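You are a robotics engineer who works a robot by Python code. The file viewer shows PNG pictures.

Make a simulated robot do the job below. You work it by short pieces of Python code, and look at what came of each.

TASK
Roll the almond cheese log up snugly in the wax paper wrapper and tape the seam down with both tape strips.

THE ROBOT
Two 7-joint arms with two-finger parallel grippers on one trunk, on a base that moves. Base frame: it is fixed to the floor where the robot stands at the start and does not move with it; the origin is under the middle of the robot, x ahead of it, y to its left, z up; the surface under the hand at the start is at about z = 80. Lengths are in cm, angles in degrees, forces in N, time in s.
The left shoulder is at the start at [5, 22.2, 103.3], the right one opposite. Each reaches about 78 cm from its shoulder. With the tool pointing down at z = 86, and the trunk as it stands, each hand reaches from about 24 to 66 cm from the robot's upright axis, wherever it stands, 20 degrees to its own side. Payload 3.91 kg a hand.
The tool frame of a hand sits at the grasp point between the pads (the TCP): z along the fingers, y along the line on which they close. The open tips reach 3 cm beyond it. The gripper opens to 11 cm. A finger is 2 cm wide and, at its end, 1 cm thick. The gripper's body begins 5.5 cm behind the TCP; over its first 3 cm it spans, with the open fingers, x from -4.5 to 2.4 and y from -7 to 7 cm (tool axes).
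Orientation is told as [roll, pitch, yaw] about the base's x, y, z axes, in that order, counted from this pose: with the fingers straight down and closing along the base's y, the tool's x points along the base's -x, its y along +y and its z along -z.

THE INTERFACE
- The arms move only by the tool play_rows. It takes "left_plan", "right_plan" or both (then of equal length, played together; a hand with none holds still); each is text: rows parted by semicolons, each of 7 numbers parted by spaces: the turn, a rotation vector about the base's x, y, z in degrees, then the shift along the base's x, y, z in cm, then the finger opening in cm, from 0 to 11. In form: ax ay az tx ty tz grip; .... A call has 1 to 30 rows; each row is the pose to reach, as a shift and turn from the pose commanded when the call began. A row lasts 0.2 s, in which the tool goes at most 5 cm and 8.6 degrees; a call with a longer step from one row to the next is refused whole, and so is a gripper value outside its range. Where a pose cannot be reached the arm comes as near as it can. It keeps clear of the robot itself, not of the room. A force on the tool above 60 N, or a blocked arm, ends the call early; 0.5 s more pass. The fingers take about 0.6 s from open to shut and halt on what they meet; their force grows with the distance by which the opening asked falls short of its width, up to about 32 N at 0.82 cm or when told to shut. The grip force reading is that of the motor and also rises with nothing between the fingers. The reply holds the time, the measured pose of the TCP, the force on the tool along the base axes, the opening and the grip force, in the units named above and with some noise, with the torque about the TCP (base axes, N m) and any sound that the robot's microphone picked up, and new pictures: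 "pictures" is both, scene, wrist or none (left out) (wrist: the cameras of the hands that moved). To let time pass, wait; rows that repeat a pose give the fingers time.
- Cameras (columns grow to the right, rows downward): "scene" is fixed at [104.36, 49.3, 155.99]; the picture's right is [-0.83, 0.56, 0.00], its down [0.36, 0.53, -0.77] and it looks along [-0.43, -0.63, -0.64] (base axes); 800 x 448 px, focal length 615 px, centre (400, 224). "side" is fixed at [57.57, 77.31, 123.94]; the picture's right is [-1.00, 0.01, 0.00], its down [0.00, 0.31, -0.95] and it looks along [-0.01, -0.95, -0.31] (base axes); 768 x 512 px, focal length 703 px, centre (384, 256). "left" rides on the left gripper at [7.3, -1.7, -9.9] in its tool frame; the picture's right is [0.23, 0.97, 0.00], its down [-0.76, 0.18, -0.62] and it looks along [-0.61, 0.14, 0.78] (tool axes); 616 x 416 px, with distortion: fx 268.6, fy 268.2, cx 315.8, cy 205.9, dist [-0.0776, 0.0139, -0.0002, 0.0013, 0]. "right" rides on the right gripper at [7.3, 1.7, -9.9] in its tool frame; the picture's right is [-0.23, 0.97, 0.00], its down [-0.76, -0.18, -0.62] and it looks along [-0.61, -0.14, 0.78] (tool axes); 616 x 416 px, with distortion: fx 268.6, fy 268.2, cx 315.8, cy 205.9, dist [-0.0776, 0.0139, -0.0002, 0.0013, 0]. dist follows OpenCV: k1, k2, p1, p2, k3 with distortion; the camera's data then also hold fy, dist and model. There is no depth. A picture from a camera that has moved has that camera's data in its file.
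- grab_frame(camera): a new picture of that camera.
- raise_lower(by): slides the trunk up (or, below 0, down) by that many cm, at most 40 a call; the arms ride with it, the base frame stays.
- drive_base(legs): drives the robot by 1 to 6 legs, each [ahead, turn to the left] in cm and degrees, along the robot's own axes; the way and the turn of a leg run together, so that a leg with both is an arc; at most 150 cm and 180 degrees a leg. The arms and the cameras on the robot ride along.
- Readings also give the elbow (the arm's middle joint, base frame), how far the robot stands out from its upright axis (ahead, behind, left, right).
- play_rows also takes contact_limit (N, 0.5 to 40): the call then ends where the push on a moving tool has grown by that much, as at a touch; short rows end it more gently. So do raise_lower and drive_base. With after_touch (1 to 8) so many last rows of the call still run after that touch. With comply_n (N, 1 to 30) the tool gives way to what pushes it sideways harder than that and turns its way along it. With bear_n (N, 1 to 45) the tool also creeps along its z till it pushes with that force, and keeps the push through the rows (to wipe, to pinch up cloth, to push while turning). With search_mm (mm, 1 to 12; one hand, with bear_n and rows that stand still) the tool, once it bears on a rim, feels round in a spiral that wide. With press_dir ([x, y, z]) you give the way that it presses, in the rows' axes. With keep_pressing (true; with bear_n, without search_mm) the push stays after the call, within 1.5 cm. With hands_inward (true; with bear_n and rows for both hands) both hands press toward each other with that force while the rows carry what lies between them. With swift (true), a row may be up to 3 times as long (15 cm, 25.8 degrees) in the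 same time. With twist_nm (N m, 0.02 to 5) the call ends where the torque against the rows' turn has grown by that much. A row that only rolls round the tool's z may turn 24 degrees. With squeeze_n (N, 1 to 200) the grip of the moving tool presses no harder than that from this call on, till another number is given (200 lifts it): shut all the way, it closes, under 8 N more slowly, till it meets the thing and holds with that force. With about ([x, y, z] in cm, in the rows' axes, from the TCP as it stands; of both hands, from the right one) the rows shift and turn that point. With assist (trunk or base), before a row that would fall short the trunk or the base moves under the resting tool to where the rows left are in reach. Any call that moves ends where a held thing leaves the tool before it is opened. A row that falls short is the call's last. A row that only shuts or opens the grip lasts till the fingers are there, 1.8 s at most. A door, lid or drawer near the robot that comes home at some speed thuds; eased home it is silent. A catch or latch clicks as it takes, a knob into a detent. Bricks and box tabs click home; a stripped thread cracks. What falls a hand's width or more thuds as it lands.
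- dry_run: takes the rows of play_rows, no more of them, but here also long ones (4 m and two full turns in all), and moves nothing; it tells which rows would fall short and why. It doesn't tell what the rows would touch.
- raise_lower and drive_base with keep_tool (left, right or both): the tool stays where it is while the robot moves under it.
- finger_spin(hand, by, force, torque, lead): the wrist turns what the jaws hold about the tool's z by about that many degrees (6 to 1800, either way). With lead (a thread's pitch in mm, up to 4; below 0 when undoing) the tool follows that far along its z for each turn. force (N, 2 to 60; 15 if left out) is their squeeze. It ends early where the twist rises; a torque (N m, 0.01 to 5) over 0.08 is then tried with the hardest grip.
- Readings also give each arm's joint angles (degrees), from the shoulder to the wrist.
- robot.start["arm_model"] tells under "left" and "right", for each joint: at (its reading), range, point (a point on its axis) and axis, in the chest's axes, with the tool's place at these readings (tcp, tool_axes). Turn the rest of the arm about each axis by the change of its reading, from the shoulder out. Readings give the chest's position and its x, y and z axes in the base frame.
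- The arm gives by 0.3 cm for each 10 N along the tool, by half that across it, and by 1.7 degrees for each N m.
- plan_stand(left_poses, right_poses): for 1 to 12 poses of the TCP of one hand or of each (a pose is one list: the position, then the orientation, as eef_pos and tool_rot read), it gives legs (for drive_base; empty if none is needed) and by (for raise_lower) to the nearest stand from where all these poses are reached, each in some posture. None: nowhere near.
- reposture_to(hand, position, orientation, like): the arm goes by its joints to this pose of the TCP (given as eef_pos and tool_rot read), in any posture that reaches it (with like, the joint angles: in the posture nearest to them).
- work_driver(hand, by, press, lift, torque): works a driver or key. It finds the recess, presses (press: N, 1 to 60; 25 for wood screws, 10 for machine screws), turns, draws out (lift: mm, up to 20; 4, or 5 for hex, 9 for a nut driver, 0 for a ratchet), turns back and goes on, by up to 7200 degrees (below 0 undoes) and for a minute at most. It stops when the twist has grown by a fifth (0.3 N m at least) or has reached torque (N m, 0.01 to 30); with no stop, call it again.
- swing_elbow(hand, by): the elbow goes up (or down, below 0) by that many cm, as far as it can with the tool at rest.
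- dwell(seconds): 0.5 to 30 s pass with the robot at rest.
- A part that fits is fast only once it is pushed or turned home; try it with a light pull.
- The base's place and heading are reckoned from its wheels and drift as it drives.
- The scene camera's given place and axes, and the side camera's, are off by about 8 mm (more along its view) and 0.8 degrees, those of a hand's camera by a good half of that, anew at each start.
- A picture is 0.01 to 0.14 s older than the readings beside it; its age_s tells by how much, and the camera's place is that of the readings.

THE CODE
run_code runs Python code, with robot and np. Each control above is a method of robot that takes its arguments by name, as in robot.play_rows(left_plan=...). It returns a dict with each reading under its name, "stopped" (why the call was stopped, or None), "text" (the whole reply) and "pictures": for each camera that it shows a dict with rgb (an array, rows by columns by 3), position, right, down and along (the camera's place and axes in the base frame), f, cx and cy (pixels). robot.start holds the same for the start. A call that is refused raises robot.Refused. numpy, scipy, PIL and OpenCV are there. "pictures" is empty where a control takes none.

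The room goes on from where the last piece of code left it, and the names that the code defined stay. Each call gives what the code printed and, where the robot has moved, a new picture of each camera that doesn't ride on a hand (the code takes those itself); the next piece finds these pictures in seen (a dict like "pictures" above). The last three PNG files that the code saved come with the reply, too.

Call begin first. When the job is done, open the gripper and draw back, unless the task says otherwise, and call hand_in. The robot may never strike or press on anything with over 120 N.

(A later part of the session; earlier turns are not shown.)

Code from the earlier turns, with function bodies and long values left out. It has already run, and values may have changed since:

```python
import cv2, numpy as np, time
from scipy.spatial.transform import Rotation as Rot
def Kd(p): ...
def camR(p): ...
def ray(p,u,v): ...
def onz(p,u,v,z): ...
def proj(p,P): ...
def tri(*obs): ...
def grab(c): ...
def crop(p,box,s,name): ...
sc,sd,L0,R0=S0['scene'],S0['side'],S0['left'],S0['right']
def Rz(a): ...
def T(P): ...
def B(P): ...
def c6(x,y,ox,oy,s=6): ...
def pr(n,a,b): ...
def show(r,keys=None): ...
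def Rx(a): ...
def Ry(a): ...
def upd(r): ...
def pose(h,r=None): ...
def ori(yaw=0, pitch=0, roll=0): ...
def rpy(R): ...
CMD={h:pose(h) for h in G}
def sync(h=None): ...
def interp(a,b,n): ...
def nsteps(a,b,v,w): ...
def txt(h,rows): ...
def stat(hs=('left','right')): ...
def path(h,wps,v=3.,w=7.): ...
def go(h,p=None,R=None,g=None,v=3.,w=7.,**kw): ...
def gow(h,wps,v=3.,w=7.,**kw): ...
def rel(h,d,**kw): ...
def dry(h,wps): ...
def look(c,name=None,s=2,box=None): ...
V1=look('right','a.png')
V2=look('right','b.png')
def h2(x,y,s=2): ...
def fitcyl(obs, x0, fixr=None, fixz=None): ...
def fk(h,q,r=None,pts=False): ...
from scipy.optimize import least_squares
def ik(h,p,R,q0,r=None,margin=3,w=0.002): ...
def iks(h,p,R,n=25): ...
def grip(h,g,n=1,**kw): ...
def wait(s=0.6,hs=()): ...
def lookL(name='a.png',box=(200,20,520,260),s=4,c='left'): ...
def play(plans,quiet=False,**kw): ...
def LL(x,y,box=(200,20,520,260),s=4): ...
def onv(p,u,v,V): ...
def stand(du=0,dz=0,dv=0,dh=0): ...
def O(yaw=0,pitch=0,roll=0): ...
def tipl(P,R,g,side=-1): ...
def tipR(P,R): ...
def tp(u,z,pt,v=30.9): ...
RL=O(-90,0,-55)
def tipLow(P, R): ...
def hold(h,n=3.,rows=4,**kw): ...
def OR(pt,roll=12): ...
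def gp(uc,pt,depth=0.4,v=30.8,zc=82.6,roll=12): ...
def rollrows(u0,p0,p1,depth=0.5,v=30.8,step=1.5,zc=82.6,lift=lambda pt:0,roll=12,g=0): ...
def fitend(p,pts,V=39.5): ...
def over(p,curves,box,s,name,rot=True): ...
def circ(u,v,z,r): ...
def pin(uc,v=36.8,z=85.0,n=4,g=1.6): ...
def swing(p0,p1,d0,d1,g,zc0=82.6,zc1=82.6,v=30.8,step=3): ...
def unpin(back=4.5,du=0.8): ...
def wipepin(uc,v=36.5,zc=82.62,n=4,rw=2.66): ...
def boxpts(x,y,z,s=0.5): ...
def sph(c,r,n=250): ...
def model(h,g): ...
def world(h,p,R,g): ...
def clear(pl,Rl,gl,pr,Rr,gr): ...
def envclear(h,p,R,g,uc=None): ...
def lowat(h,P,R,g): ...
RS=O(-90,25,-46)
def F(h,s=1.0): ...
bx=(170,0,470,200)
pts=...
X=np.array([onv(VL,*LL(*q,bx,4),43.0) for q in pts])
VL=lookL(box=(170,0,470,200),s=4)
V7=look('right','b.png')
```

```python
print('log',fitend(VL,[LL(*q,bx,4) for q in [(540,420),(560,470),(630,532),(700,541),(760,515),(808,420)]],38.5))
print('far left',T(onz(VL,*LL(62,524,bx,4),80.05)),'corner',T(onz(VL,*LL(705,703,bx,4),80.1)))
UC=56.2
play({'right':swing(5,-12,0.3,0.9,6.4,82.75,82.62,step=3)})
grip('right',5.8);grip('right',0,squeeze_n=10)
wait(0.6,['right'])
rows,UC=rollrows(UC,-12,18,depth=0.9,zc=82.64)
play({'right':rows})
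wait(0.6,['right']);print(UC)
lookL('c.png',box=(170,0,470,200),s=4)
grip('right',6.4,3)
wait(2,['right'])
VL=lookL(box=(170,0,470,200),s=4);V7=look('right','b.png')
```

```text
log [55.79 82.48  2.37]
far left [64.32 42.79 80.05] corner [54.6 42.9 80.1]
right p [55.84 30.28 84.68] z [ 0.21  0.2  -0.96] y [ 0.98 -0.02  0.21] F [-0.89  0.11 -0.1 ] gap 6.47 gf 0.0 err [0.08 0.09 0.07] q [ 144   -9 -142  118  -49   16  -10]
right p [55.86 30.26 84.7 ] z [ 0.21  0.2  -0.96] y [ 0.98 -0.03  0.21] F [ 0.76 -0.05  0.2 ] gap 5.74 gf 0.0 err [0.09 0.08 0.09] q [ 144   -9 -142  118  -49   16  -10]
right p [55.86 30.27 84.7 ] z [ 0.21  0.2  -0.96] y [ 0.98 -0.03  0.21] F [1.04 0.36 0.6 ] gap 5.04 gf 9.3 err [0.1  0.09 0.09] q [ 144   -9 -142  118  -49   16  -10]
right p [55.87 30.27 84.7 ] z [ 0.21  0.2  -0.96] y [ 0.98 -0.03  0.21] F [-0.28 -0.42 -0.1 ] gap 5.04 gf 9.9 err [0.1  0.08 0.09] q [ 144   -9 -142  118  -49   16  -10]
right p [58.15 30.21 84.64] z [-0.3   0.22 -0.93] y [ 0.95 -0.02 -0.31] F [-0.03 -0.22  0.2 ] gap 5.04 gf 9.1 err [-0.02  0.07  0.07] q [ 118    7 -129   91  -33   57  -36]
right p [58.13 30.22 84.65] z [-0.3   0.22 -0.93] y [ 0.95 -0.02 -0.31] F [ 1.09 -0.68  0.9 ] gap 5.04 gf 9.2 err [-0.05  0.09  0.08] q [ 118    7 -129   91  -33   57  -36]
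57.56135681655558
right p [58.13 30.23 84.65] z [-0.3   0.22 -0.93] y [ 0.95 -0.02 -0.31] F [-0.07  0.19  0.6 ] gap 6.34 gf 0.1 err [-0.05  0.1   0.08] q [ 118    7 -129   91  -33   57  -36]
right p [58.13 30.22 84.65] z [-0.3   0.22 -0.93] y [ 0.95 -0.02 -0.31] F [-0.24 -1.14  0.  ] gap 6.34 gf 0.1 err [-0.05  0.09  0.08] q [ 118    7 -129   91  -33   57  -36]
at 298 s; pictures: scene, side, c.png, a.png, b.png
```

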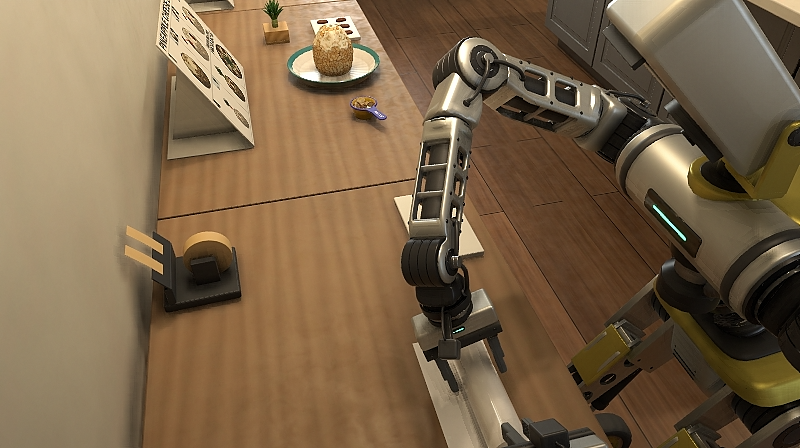

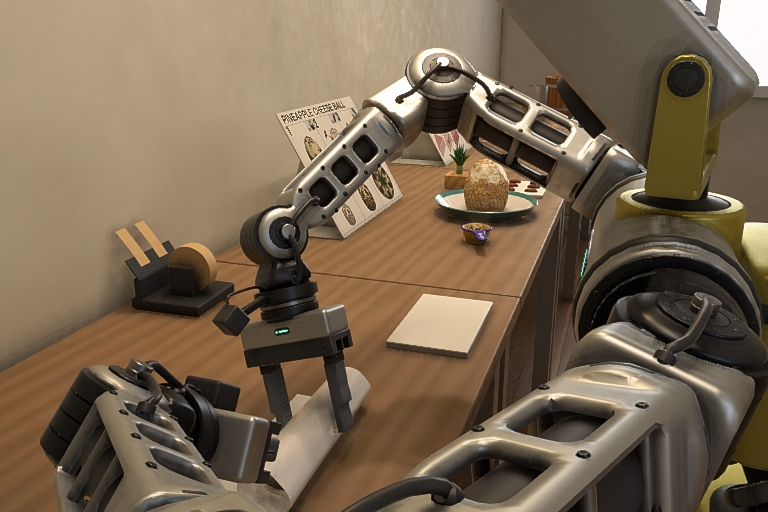

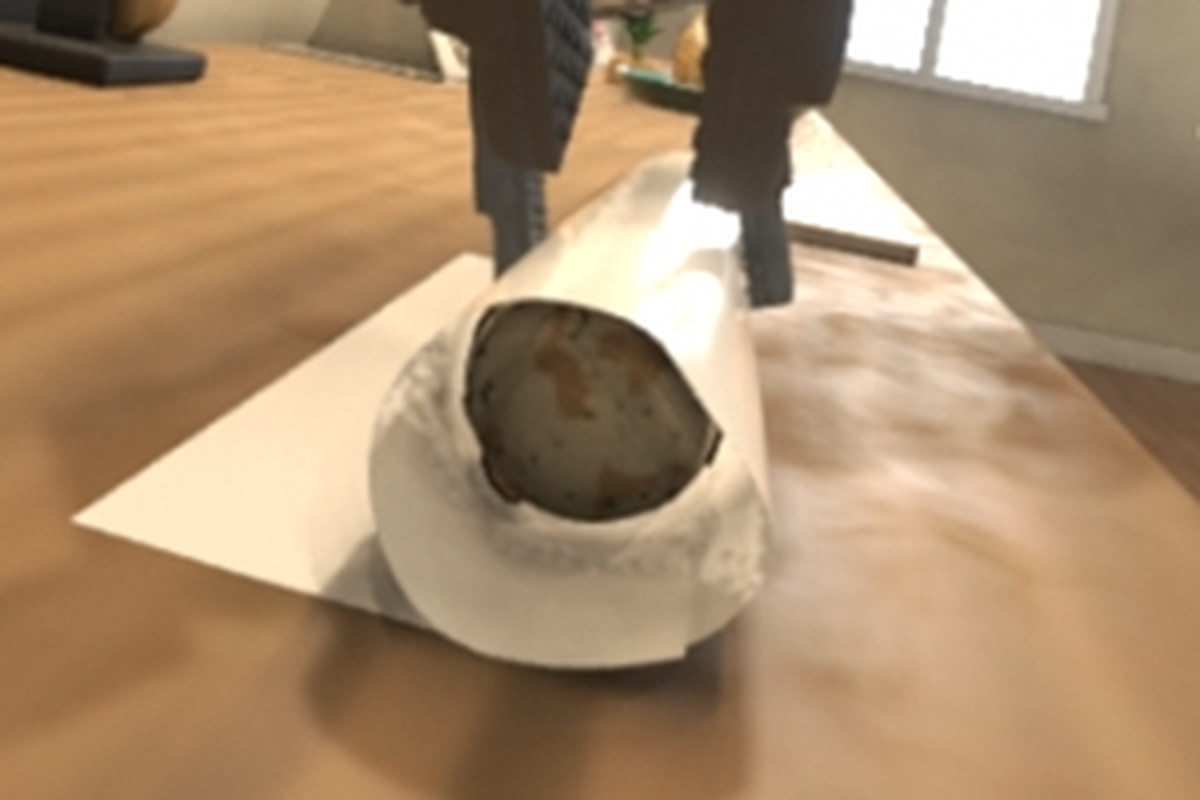

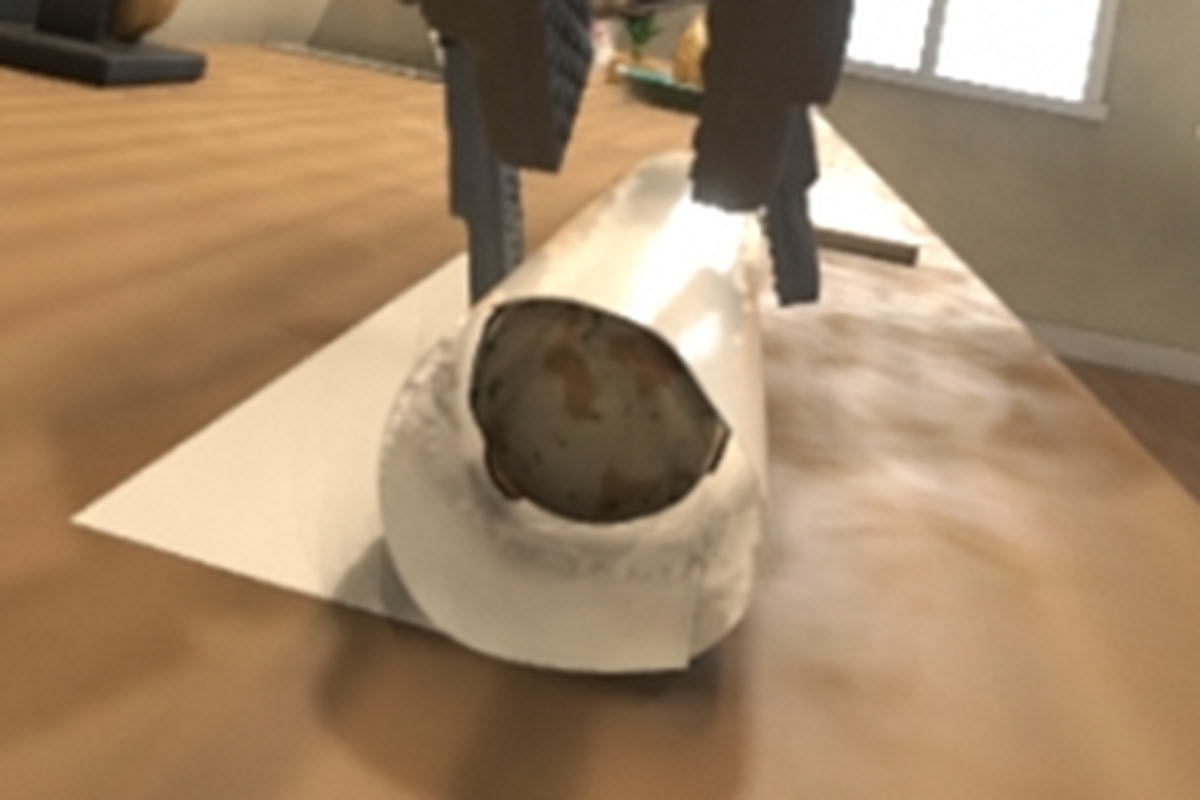

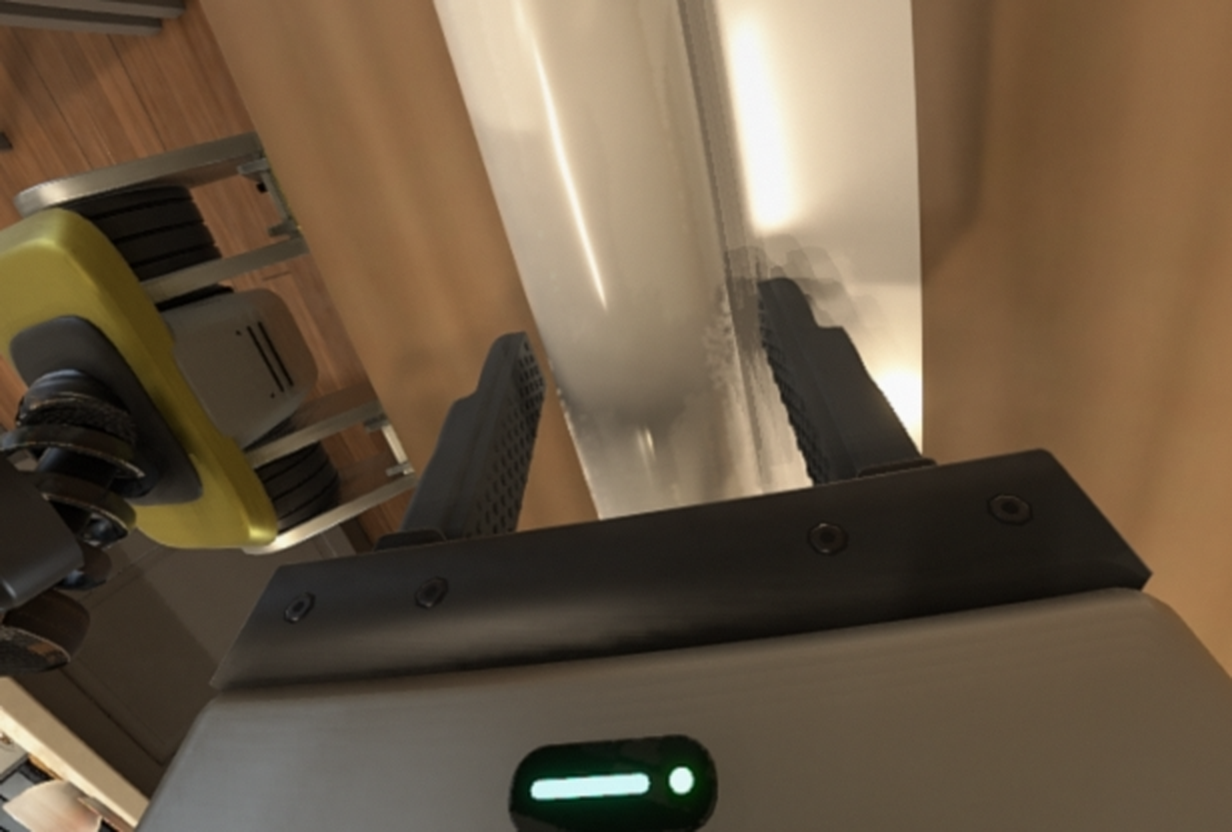

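```python
p,R=CMD['right']
go('right',p-7*R[:,2],g=7.5,v=1)
go('right',[57,18,96],ori(-60),11)
w=[(np.array([56,10,95.]),ori(0,0,15)),(np.array([56,12,90.]),ori(60,0,42))]
dry('right',w)
```

```text
right p [60.26 28.74 91.05] z [-0.29  0.22 -0.93] y [ 0.95 -0.02 -0.31] F [1.04 0.36 0.7 ] gap 7.77 gf 0.0 err [-0.    0.11 -0.04] q [ 123   10 -126   87  -29   68  -38]
right p [57.08 18.01 96.08] z [ 0.  0. -1.] y [0.87 0.5  0.  ] F [ 0.04 -0.41 -0.2 ] gap 10.97 gf 0.0 err [0.08 0.01 0.08] q [ 140   26 -127  112  -50   69  -58]
right hand would fall short: row 2 (row 2: joint 7 at its end (1 is at the shoulder); short by 0.8 cm and 11.0 degrees; another posture of the arm reaches the last pose; with assist the robot looks for a place from which the rows are in reach)
at 302 s; pictures: scene, side
```

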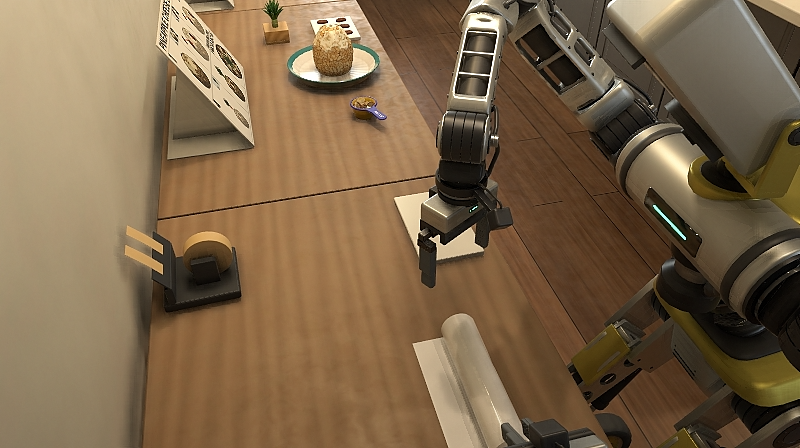

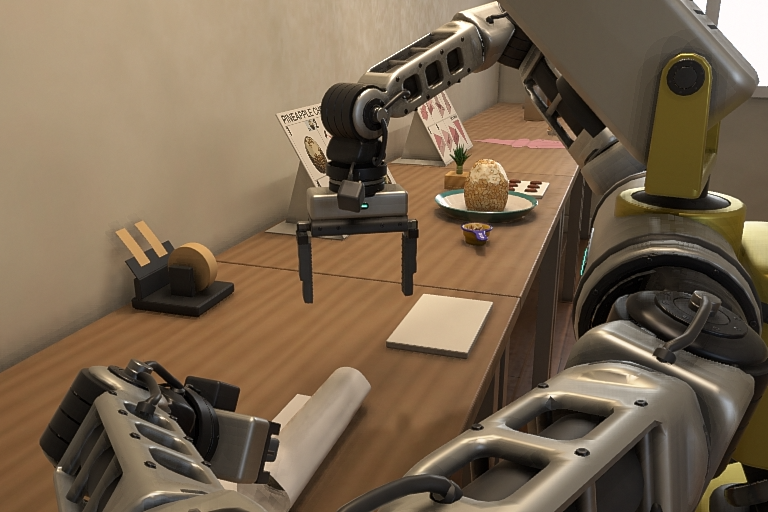

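```python
w=[(np.array([57,10,97.]),ori(-150,0,10)),(np.array([57,10,96.]),ori(-230,0,25)),(np.array([57.5,14,91.]),ori(-270,0,48))]
dry('right',w)
print(envclear('right',*w[-1],11))
gow('right',w,v=2,w=8)
wait(0.6)
VR=lookL('a.png',box=(150,0,470,220),s=4,c='right')
```

```text
right hand would fall short: row 3 (row 3: joint 7 at its end (1 is at the shoulder); short by 0.8 cm and 42.0 degrees; another posture of the arm reaches the last pose; with assist the robot looks for a place from which the rows are in reach)
{'Ftab': np.float64(8.25), 'Btab': np.float64(9.88), 'Froll': np.float64(7.22), 'Broll': np.float64(14.32)}
right p [57.44 14.07 91.  ] z [-0.    0.74 -0.67] y [-1.    0.    0.01] F [0.19 0.07 0.4 ] gap 10.97 gf 0.0 err [-0.06  0.07  0.  ] q [ 119   65 -124  118  -41   47  118]
at 309 s; pictures: scene, side, a.png
```

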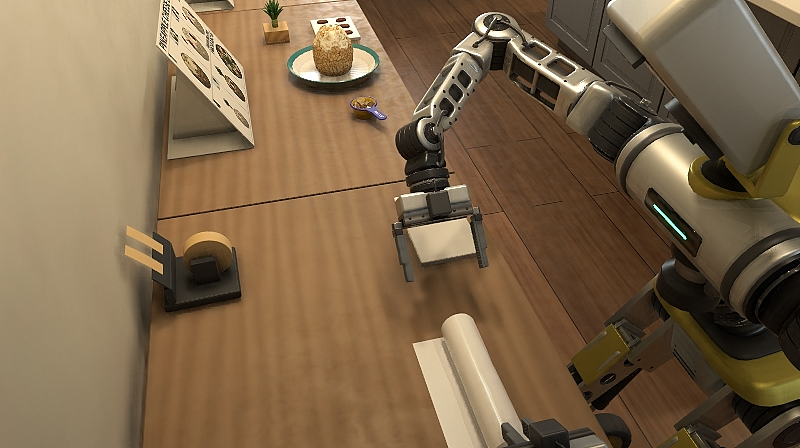

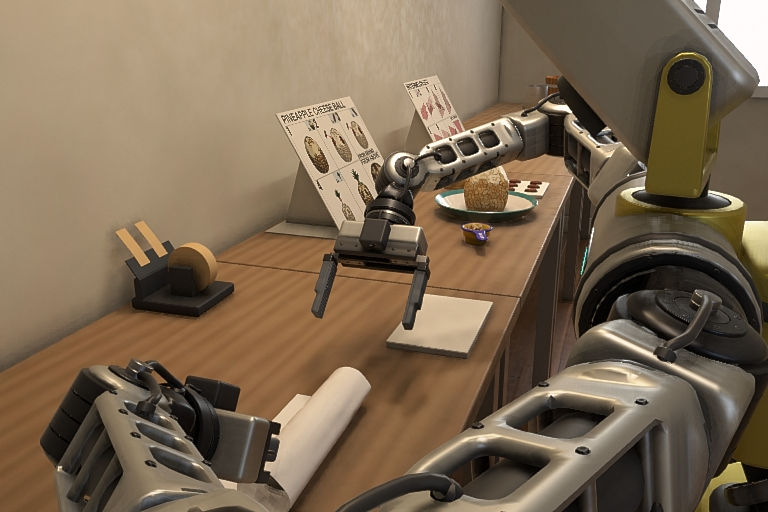

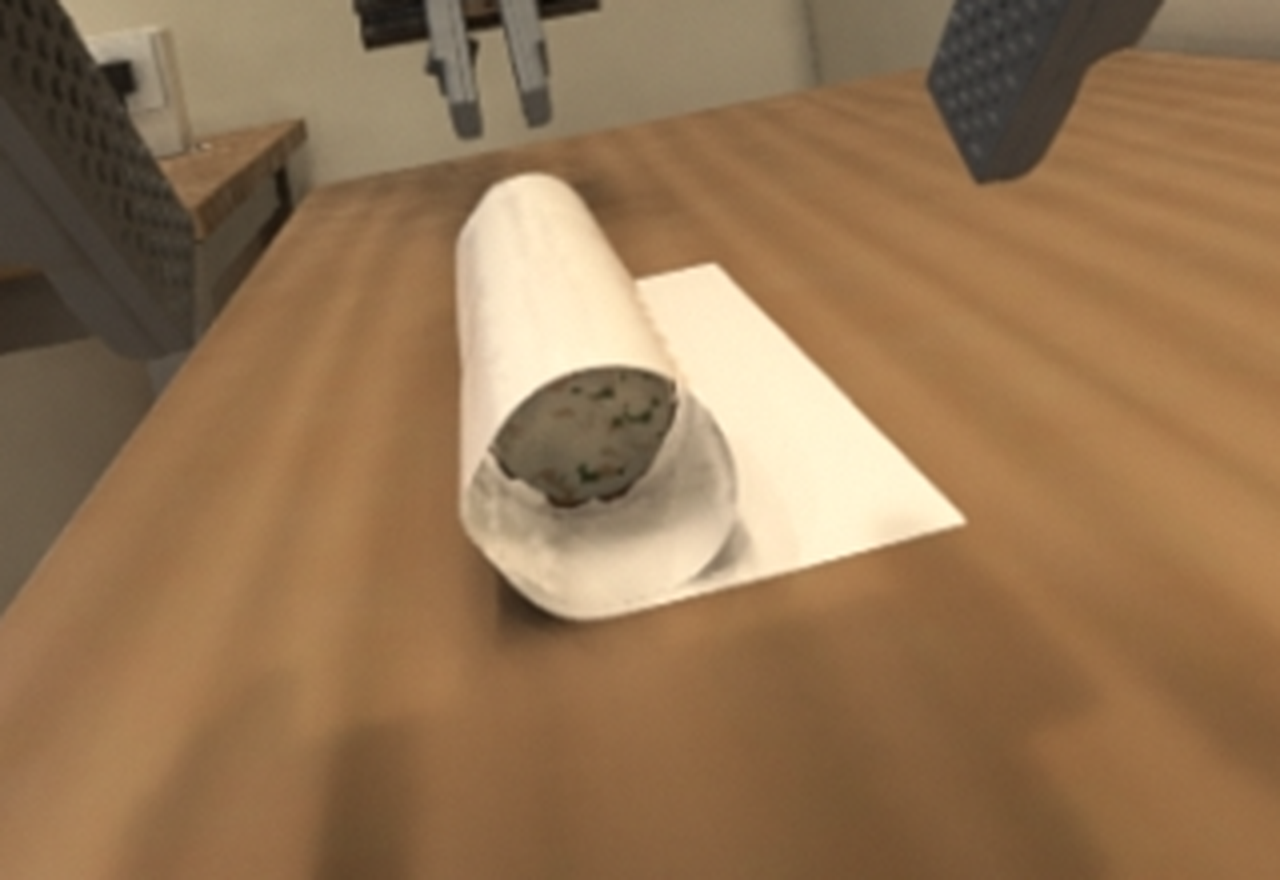

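```python
bx=(150,0,470,220)
fr=T(onz(VR,*LL(967,521,bx,4),80.05));print('far right',fr,'edge',T(onz(VR,*LL(700,590,bx,4),80.05)),'far left',T(onz(VR,*LL(717,263,bx,4),80.05)))
pts=[(590,619),(650,603),(700,570),(732,525),(737,480),(722,430),(690,390),(660,372),(610,366),(560,380),(515,412),(480,458),(462,505),(475,545),(510,580),(550,610),(590,619)]
X=np.array([onv(VR,*LL(*q,bx,4),fr[1]+0.15) for q in pts]);print(X[:,[0,2]].T); print(np.linalg.norm(np.diff(X,axis=0),axis=1).sum(), fitend(VR,[LL(*q,bx,4) for q in pts],fr[1]+.15))
for V in (23,24,25): print(V,fitend(VR,[LL(*q,bx,4) for q in [(492,450),(520,480),(570,506),(625,492),(662,450),(678,400)]],V))
```

```text
far right [64.19 21.34 80.05] edge [58.55 21.45 80.05] far left [64.43 43.04 80.05]
[[56.34 57.54 58.63 59.4  59.65 59.52 59.03 58.52 57.6  56.63 55.69 54.89 54.39 54.48 54.99 55.62 56.34]
 [80.01 80.02 80.44 81.2  82.09 83.17 84.11 84.59 84.93 84.88 84.46 83.73 82.9  82.06 81.2  80.4  80.01]]
15.945147107473954 [57.09 82.45  2.55]
23 [57.02 83.53  1.95]
24 [57.08 83.12  2.04]
25 [57.13 82.71  2.14]
at 309 s; pictures: none, as the robot has not moved
```

```python
w=[(np.array([58,8,97.]),ori(-220,0,20)),(np.array([68,2,100.]),ori(-180,-35)),(np.array([84,-1.5,97.]),ori(-180,-65))]
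dry('right',w)
gow('right',w,v=2.5,w=7)
wait(0.6)
VD1=look('right','a.png')
w=[(np.array([90,8,100.]),ori(-180,-75))]
dry('right',w)
gow('right',w,v=2,w=7)
wait(0.6)
VD2=look('right','b.png')
```

```text
every row is in reach
right p [84.2  -1.44 97.07] z [ 0.91 -0.   -0.42] y [-0. -1.  0.] F [-0.16  0.16 -1.1 ] gap 10.97 gf 0.0 err [0.2  0.06 0.07] q [ 113   53 -119   94 -140   37   75]
every row is in reach
right p [ 90.03   8.21 100.01] z [ 0.97 -0.   -0.26] y [-0. -1. -0.] F [-0.17  0.47 -0.8 ] gap 10.97 gf 0.1 err [0.03 0.21 0.01] q [ 105   36 -112   81 -155   42   89]
at 317 s; pictures: scene, side, a.png, b.png
```

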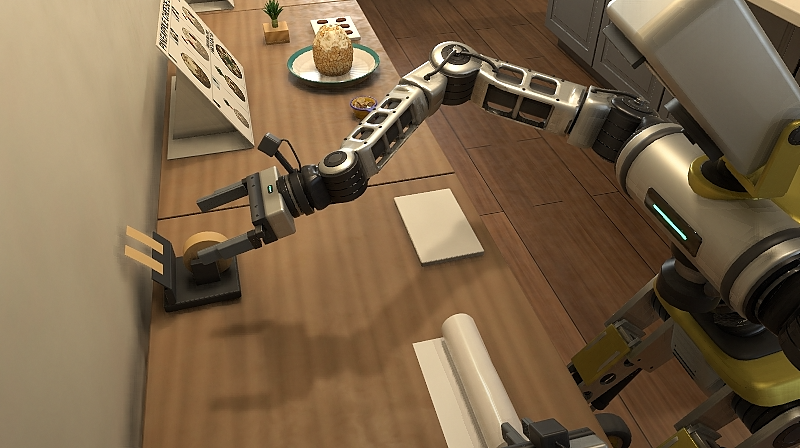

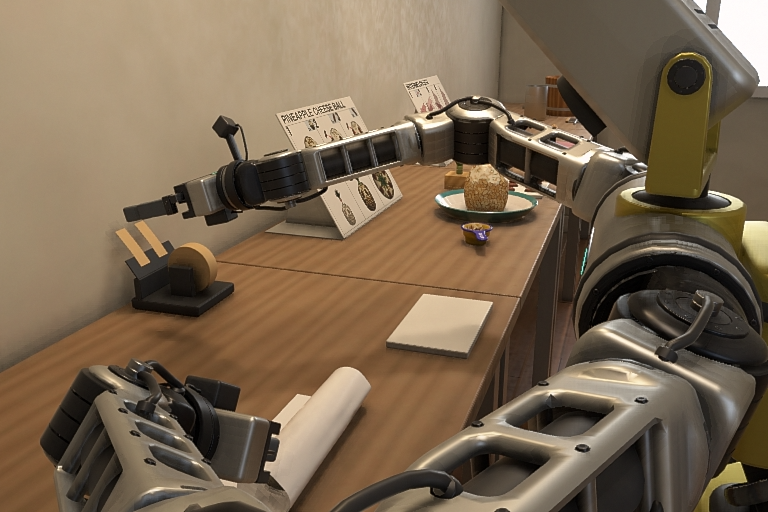

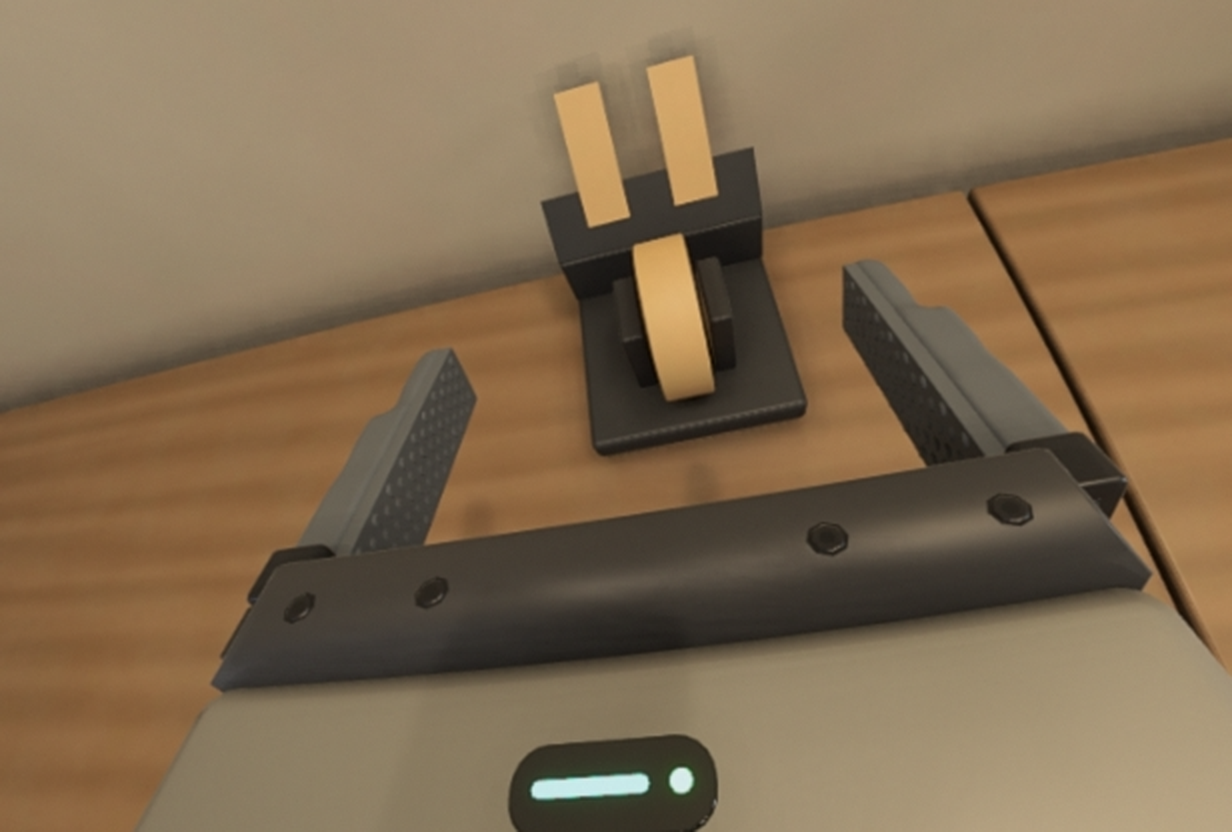

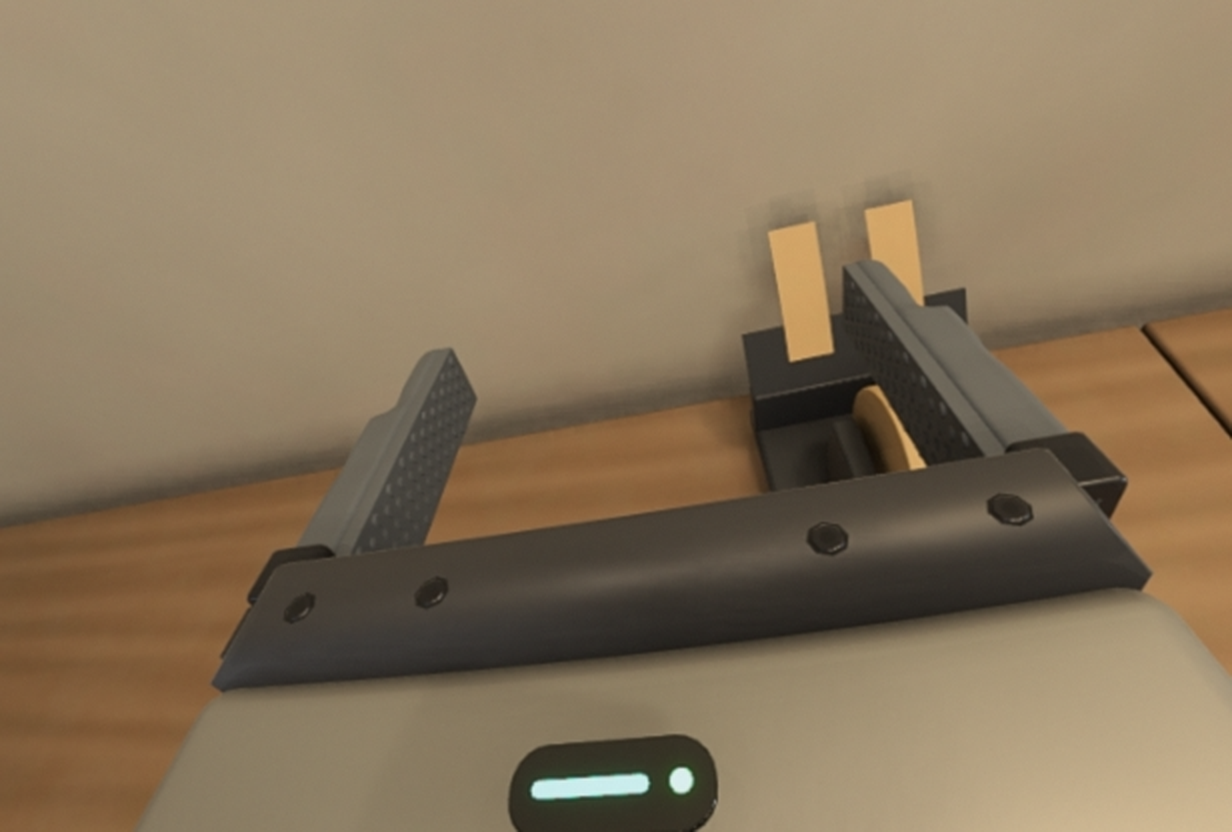

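```python
def adj(p,x):
    q=dict(p);Rc=camR(p);Rn=Rot.from_rotvec(np.radians(x[3:6])).as_matrix()@Rc
    q['position']=np.array(p['position'])+Rc.T@x[:3];q['right'],q['down'],q['along']=Rn;return q
OB={'s1TL':[(V1,562,376),(V2,751,352),(VD1,554,95),(VD2,768,232)],
's1TR':[(V1,535,381),(V2,724,358),(VD1,598,82),(VD2,815,221)],
's1BL':[(V1,534,297),(V2,741,274),(VD1,588,228),(VD2,790,362)],
's1BR':[(V1,506,303),(VD1,630,217),(VD2,834,353)],
's2TL':[(V1,506,387),(V2,694,362),(VD1,647,68),(VD2,865,210)],
's2TR':[(V1,481,392),(V2,668,368),(VD1,693,55),(VD2,912,200)],
's2BR':[(V2,651,294),(VD1,718,195)],
'plTL':[(V1,569,313),(V2,772,292),(VD1,541,202),(VD2,742,335)],
'plTR':[(V2,629,321),(VD1,753,147),(VD2,965,288)],
'joint':[(V1,291,293),(V2,465,271),(VD1,969,191),(VD2,1142,326)]}
names=list(OB);X0=[tri(*[(p,*h2(a,b)) for p,a,b in OB[n]])[0] for n in names]
pR,RR_=pose('right')
FT=[((1,5.49,3),(846,265)),((-1,5.49,3),(845,329)),((1,-5.49,3),(451,348)),((-1,-5.49,3),(477,400))]
def res(x):
    o=[x[:3]/0.4*0.7,x[3:6]/0.4*0.7]
    for i,n in enumerate(names):
        for p,a,b in OB[n]:
            sh=x[6:9] if (p is V1 or p is V2) else 0
            o.append((proj(adj(p,x),x[9+3*i:12+3*i]+sh)[0]-h2(a,b)))
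    o.append(x[6:9]/np.array([0.3,0.3,0.1]))
    for t,uv in FT: o.append((proj(adj(VD2,x),B(pR+RR_@np.array(t)))[0]-h2(*uv))*0.5)
    return np.concatenate(o)
s=least_squares(res,np.r_[np.zeros(9),np.concatenate(X0)])
CAL={'right':s.x[:6]};print(s.x[:9],np.round(s.fun[-8:],1),np.sqrt(np.mean(s.fun**2)))
PT={n:T(s.x[9+3*i:12+3*i]) for i,n in enumerate(names)}
for n in names: print(n,PT[n])
A1,A2=adj(VD1,s.x),adj(VD2,s.x)
from scipy.ndimage import gaussian_filter as gf
def samp(p,P):
    uv=proj(p,B(P.reshape(-1,3))).reshape(*P.shape[:2],2).astype(np.float32)
    im=p['rgb'].astype(np.float32);return cv2.remap(im,uv[...,0],uv[...,1],cv2.INTER_LINEAR)
vv,zz=np.meshgrid(np.arange(7,30,.1),np.arange(86,102,.1))
for U in np.arange(104,116,1.):
    P=np.dstack([vv*0+U,vv,zz]);a,b=samp(A1,P),samp(A2,P)
    fa=gf(a,(4,4,0))-gf(a,(16,16,0));fb=gf(b,(4,4,0))-gf(b,(16,16,0))
    fa,fb=fa[20:-20,20:-20],fb[20:-20,20:-20]
    print(U,round(float((fa*fb).sum()/np.sqrt((fa*fa).sum()*(fb*fb).sum())),3),end='; ')
```

```text
[-0.5  -0.01  0.05 -0.22 -0.01 -0.17  0.19 -0.32 -0.02] [-0.4 -0.3 -0.2  0.2 -0.3 -0.2  0.1  0.4] 0.3332306306522532
s1TL [105.76   2.14  92.11]
s1TR [105.78  -0.25  92.14]
s1BL [101.38   2.08  86.67]
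s1BR [101.54  -0.33  86.58]
s2TL [105.92  -2.86  92.07]
s2TR [105.93  -5.23  92.11]
s2BR [101.55  -5.3   86.7 ]
plTL [102.68   4.34  88.14]
plTR [102.88  -7.56  88.17]
joint [104.85 -22.42  79.35]
104.0 -0.011; 105.0 -0.008; 106.0 -0.003; 107.0 -0.005; 108.0 -0.019; 109.0 -0.048; 110.0 -0.052; 111.0 -0.043; 112.0 -0.024; 113.0 -0.006; 114.0 0.005; 115.0 0.004;
at 317 s; pictures: none, as the robot has not moved
```

```python
crop(VD1,(260,100,420,240),7,'a.png');crop(V1,(150,50,300,200),7,'b.png')
a,b=adj(VD1,CAL['right']),adj(V1,CAL['right'])
for n,q in dict(baseFL=(594,443),baseFR=(806,400),baseBL=(580,300),baseBR=(762,258)).items(): print(n,T(onz(a,*h2(*q),81.6)))
def pr2(n,a_,b_):
    X,e=tri((sc,*c6(*a_,100,200)),(sd,*c6(*b_,90,200))); print(n,T(X)+[0.9,-1.2,0],e)
pr2('supp top back',(547,392),(475,404));pr2('supp top front',(696,360),(603,405));pr2('supp bot front',(720,481),(620,578));pr2('base top FL',(839,541),(657,648))
```

```text
baseFL [90.54  3.93 81.6 ]
baseFR [90.8  -7.72 81.6 ]
baseBL [100.7    4.17  81.6 ]
baseBR [100.89  -7.54  81.6 ]
supp top back [97.07  0.96 86.72] [0.29, 0.29]
supp top front [93.04  1.08 87.13] [0.36, 0.36]
supp bot front [93.33  0.57 82.02] [0.33, 0.33]
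base top FL [90.32  3.42 81.55] [0.26, 0.26]
at 317 s; pictures: a.png, b.png
```

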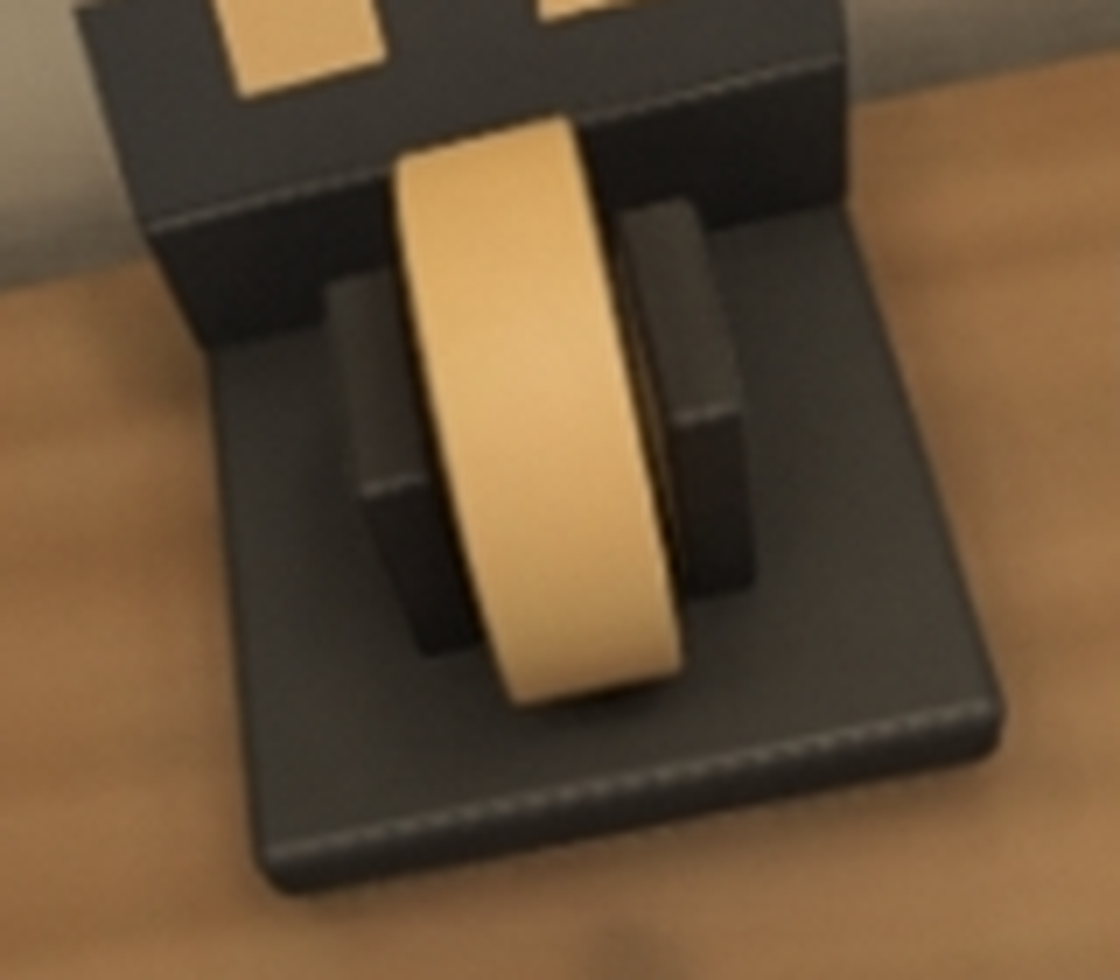

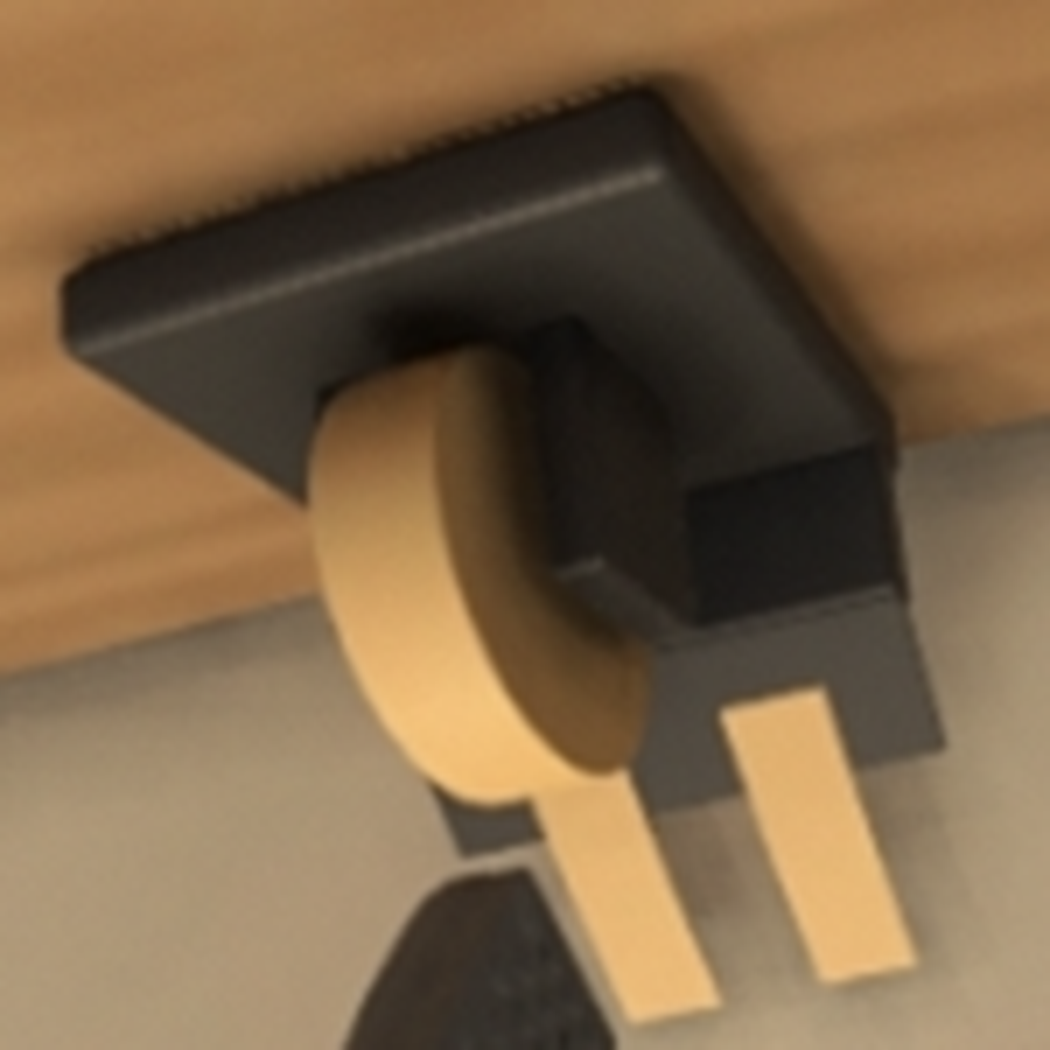

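```python
RDs=Rz(0.9)@ori(-180,-55)
PD=np.array([94.2,-1.8,85.4])
w=[(np.array([84,-1.8,96.]),RDs,8.5),(PD-7*RDs[:,2],RDs,8.5),(PD,RDs,8.5)]
dry('right',w)
gow('right',w[:2],v=2,w=5)
wait(0.5)
look('right','b.png')
gow('right',w[2:],v=0.5,w=5,contact_limit=4)
wait(0.6,['right'])
VD3=look('right','a.png')
```

```text
every row is in reach
right p [88.52 -1.84 89.54] z [ 0.82  0.01 -0.57] y [ 0.01 -1.   -0.  ] F [ 0.39 -0.5  -0.6 ] gap 8.56 gf 0.1 err [0.06 0.05 0.12] q [ 105   42 -123   74 -120   28   60]
right p [94.26 -1.76 85.46] z [ 0.82  0.01 -0.57] y [ 0.01 -1.   -0.  ] F [ 0.63  0.33 -0.2 ] gap 8.56 gf 0.1 err [0.06 0.04 0.06] q [  94   29 -121   48  -99   20   39]
right p [94.24 -1.71 85.45] z [ 0.82  0.01 -0.57] y [ 0.01 -1.   -0.  ] F [-0.82 -0.08 -0.2 ] gap 8.56 gf 0.0 err [0.04 0.09 0.05] q [  94   29 -122   48 -100   20   39]
at 324 s; pictures: scene, side, b.png, a.png
```

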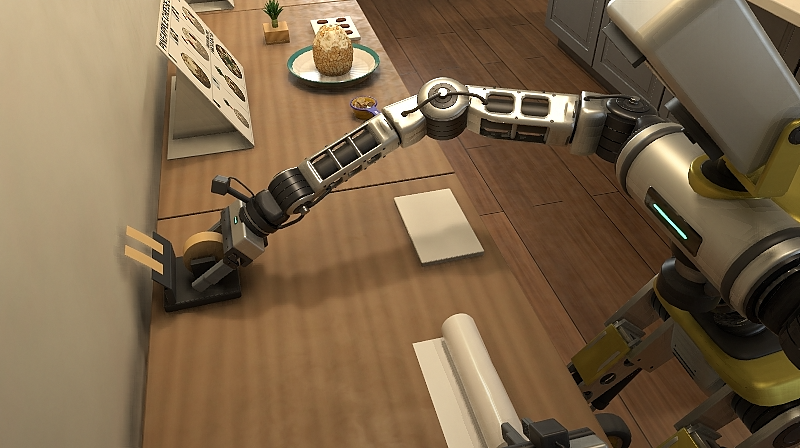

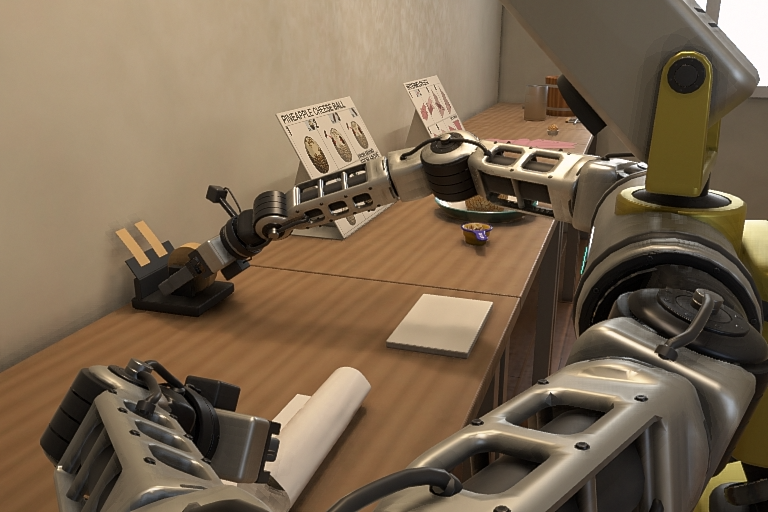

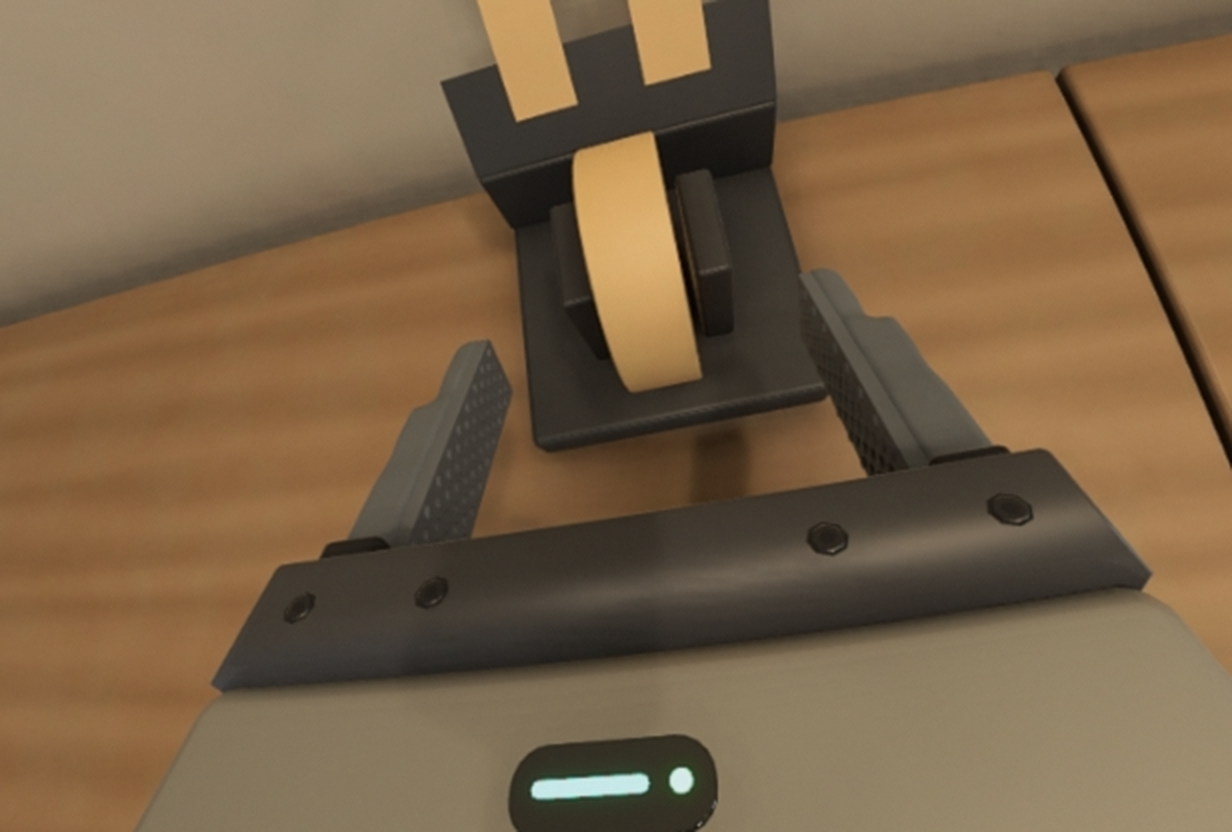

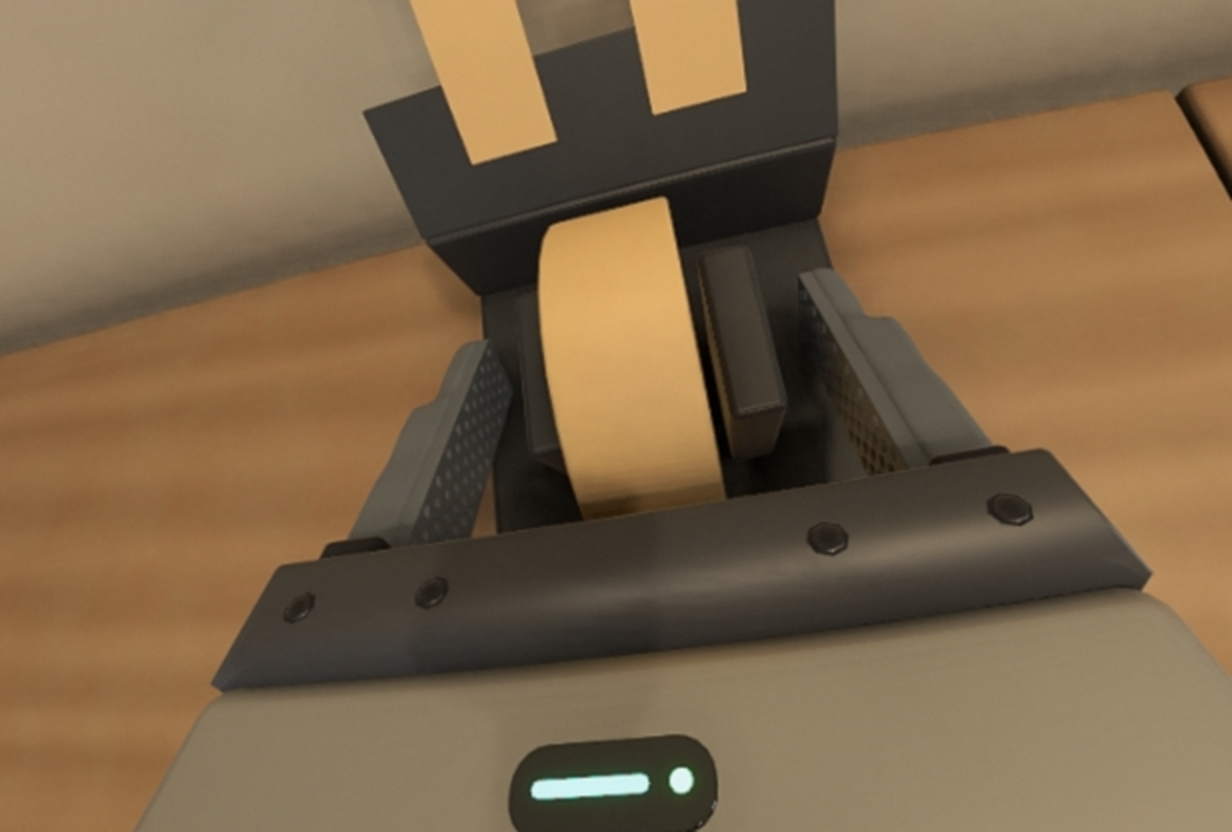

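```python
grip('right',6.0);grip('right',0,squeeze_n=22)
wait(1,['right'])
r=rel('right',[-1.5,0,0],v=0.08,contact_limit=10)
wait(0.6,['right'])
VD4=look('right','a.png')
```

```text
right p [94.24 -1.72 85.46] z [ 0.82  0.01 -0.57] y [ 0.01 -1.   -0.  ] F [ 0.2  -0.57 -0.7 ] gap 6.05 gf 0.0 err [0.04 0.08 0.06] q [  94   29 -122   48 -100   20   39]
right p [94.15 -1.82 85.52] z [ 0.82  0.02 -0.58] y [ 0.02 -1.   -0.  ] F [ 0.33 -3.06 -0.3 ] gap 5.59 gf 18.5 err [-0.05 -0.02  0.12] q [  94   30 -121   48  -98   20   37]
right p [94.15 -1.82 85.52] z [ 0.82  0.02 -0.58] y [ 0.02 -1.   -0.  ] F [ 1.09 -2.8  -0.5 ] gap 5.59 gf 19.1 err [-0.05 -0.02  0.12] q [  94   30 -121   48  -98   20   37]
NOTE ["stopped in row 5 (right hand): the force on the tool changed by as much as was asked; the commanded pose now lies on the row's line, as far along as the tool got"]
right p [93.99 -1.92 85.39] z [ 0.82  0.01 -0.57] y [ 0.02 -1.    0.  ] F [ 1.49 -0.01  0.  ] gap 5.58 gf 18.8 err [0. 0. 0.] q [  94   30 -122   49 -100   20   39]
right p [93.99 -1.92 85.39] z [ 0.82  0.01 -0.57] y [ 0.02 -1.    0.  ] F [-1.44 -1.03  0.8 ] gap 5.61 gf 18.7 err [0. 0. 0.] q [  94   30 -122   49 -100   20   39]
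at 330 s; pictures: scene, side, a.png
```

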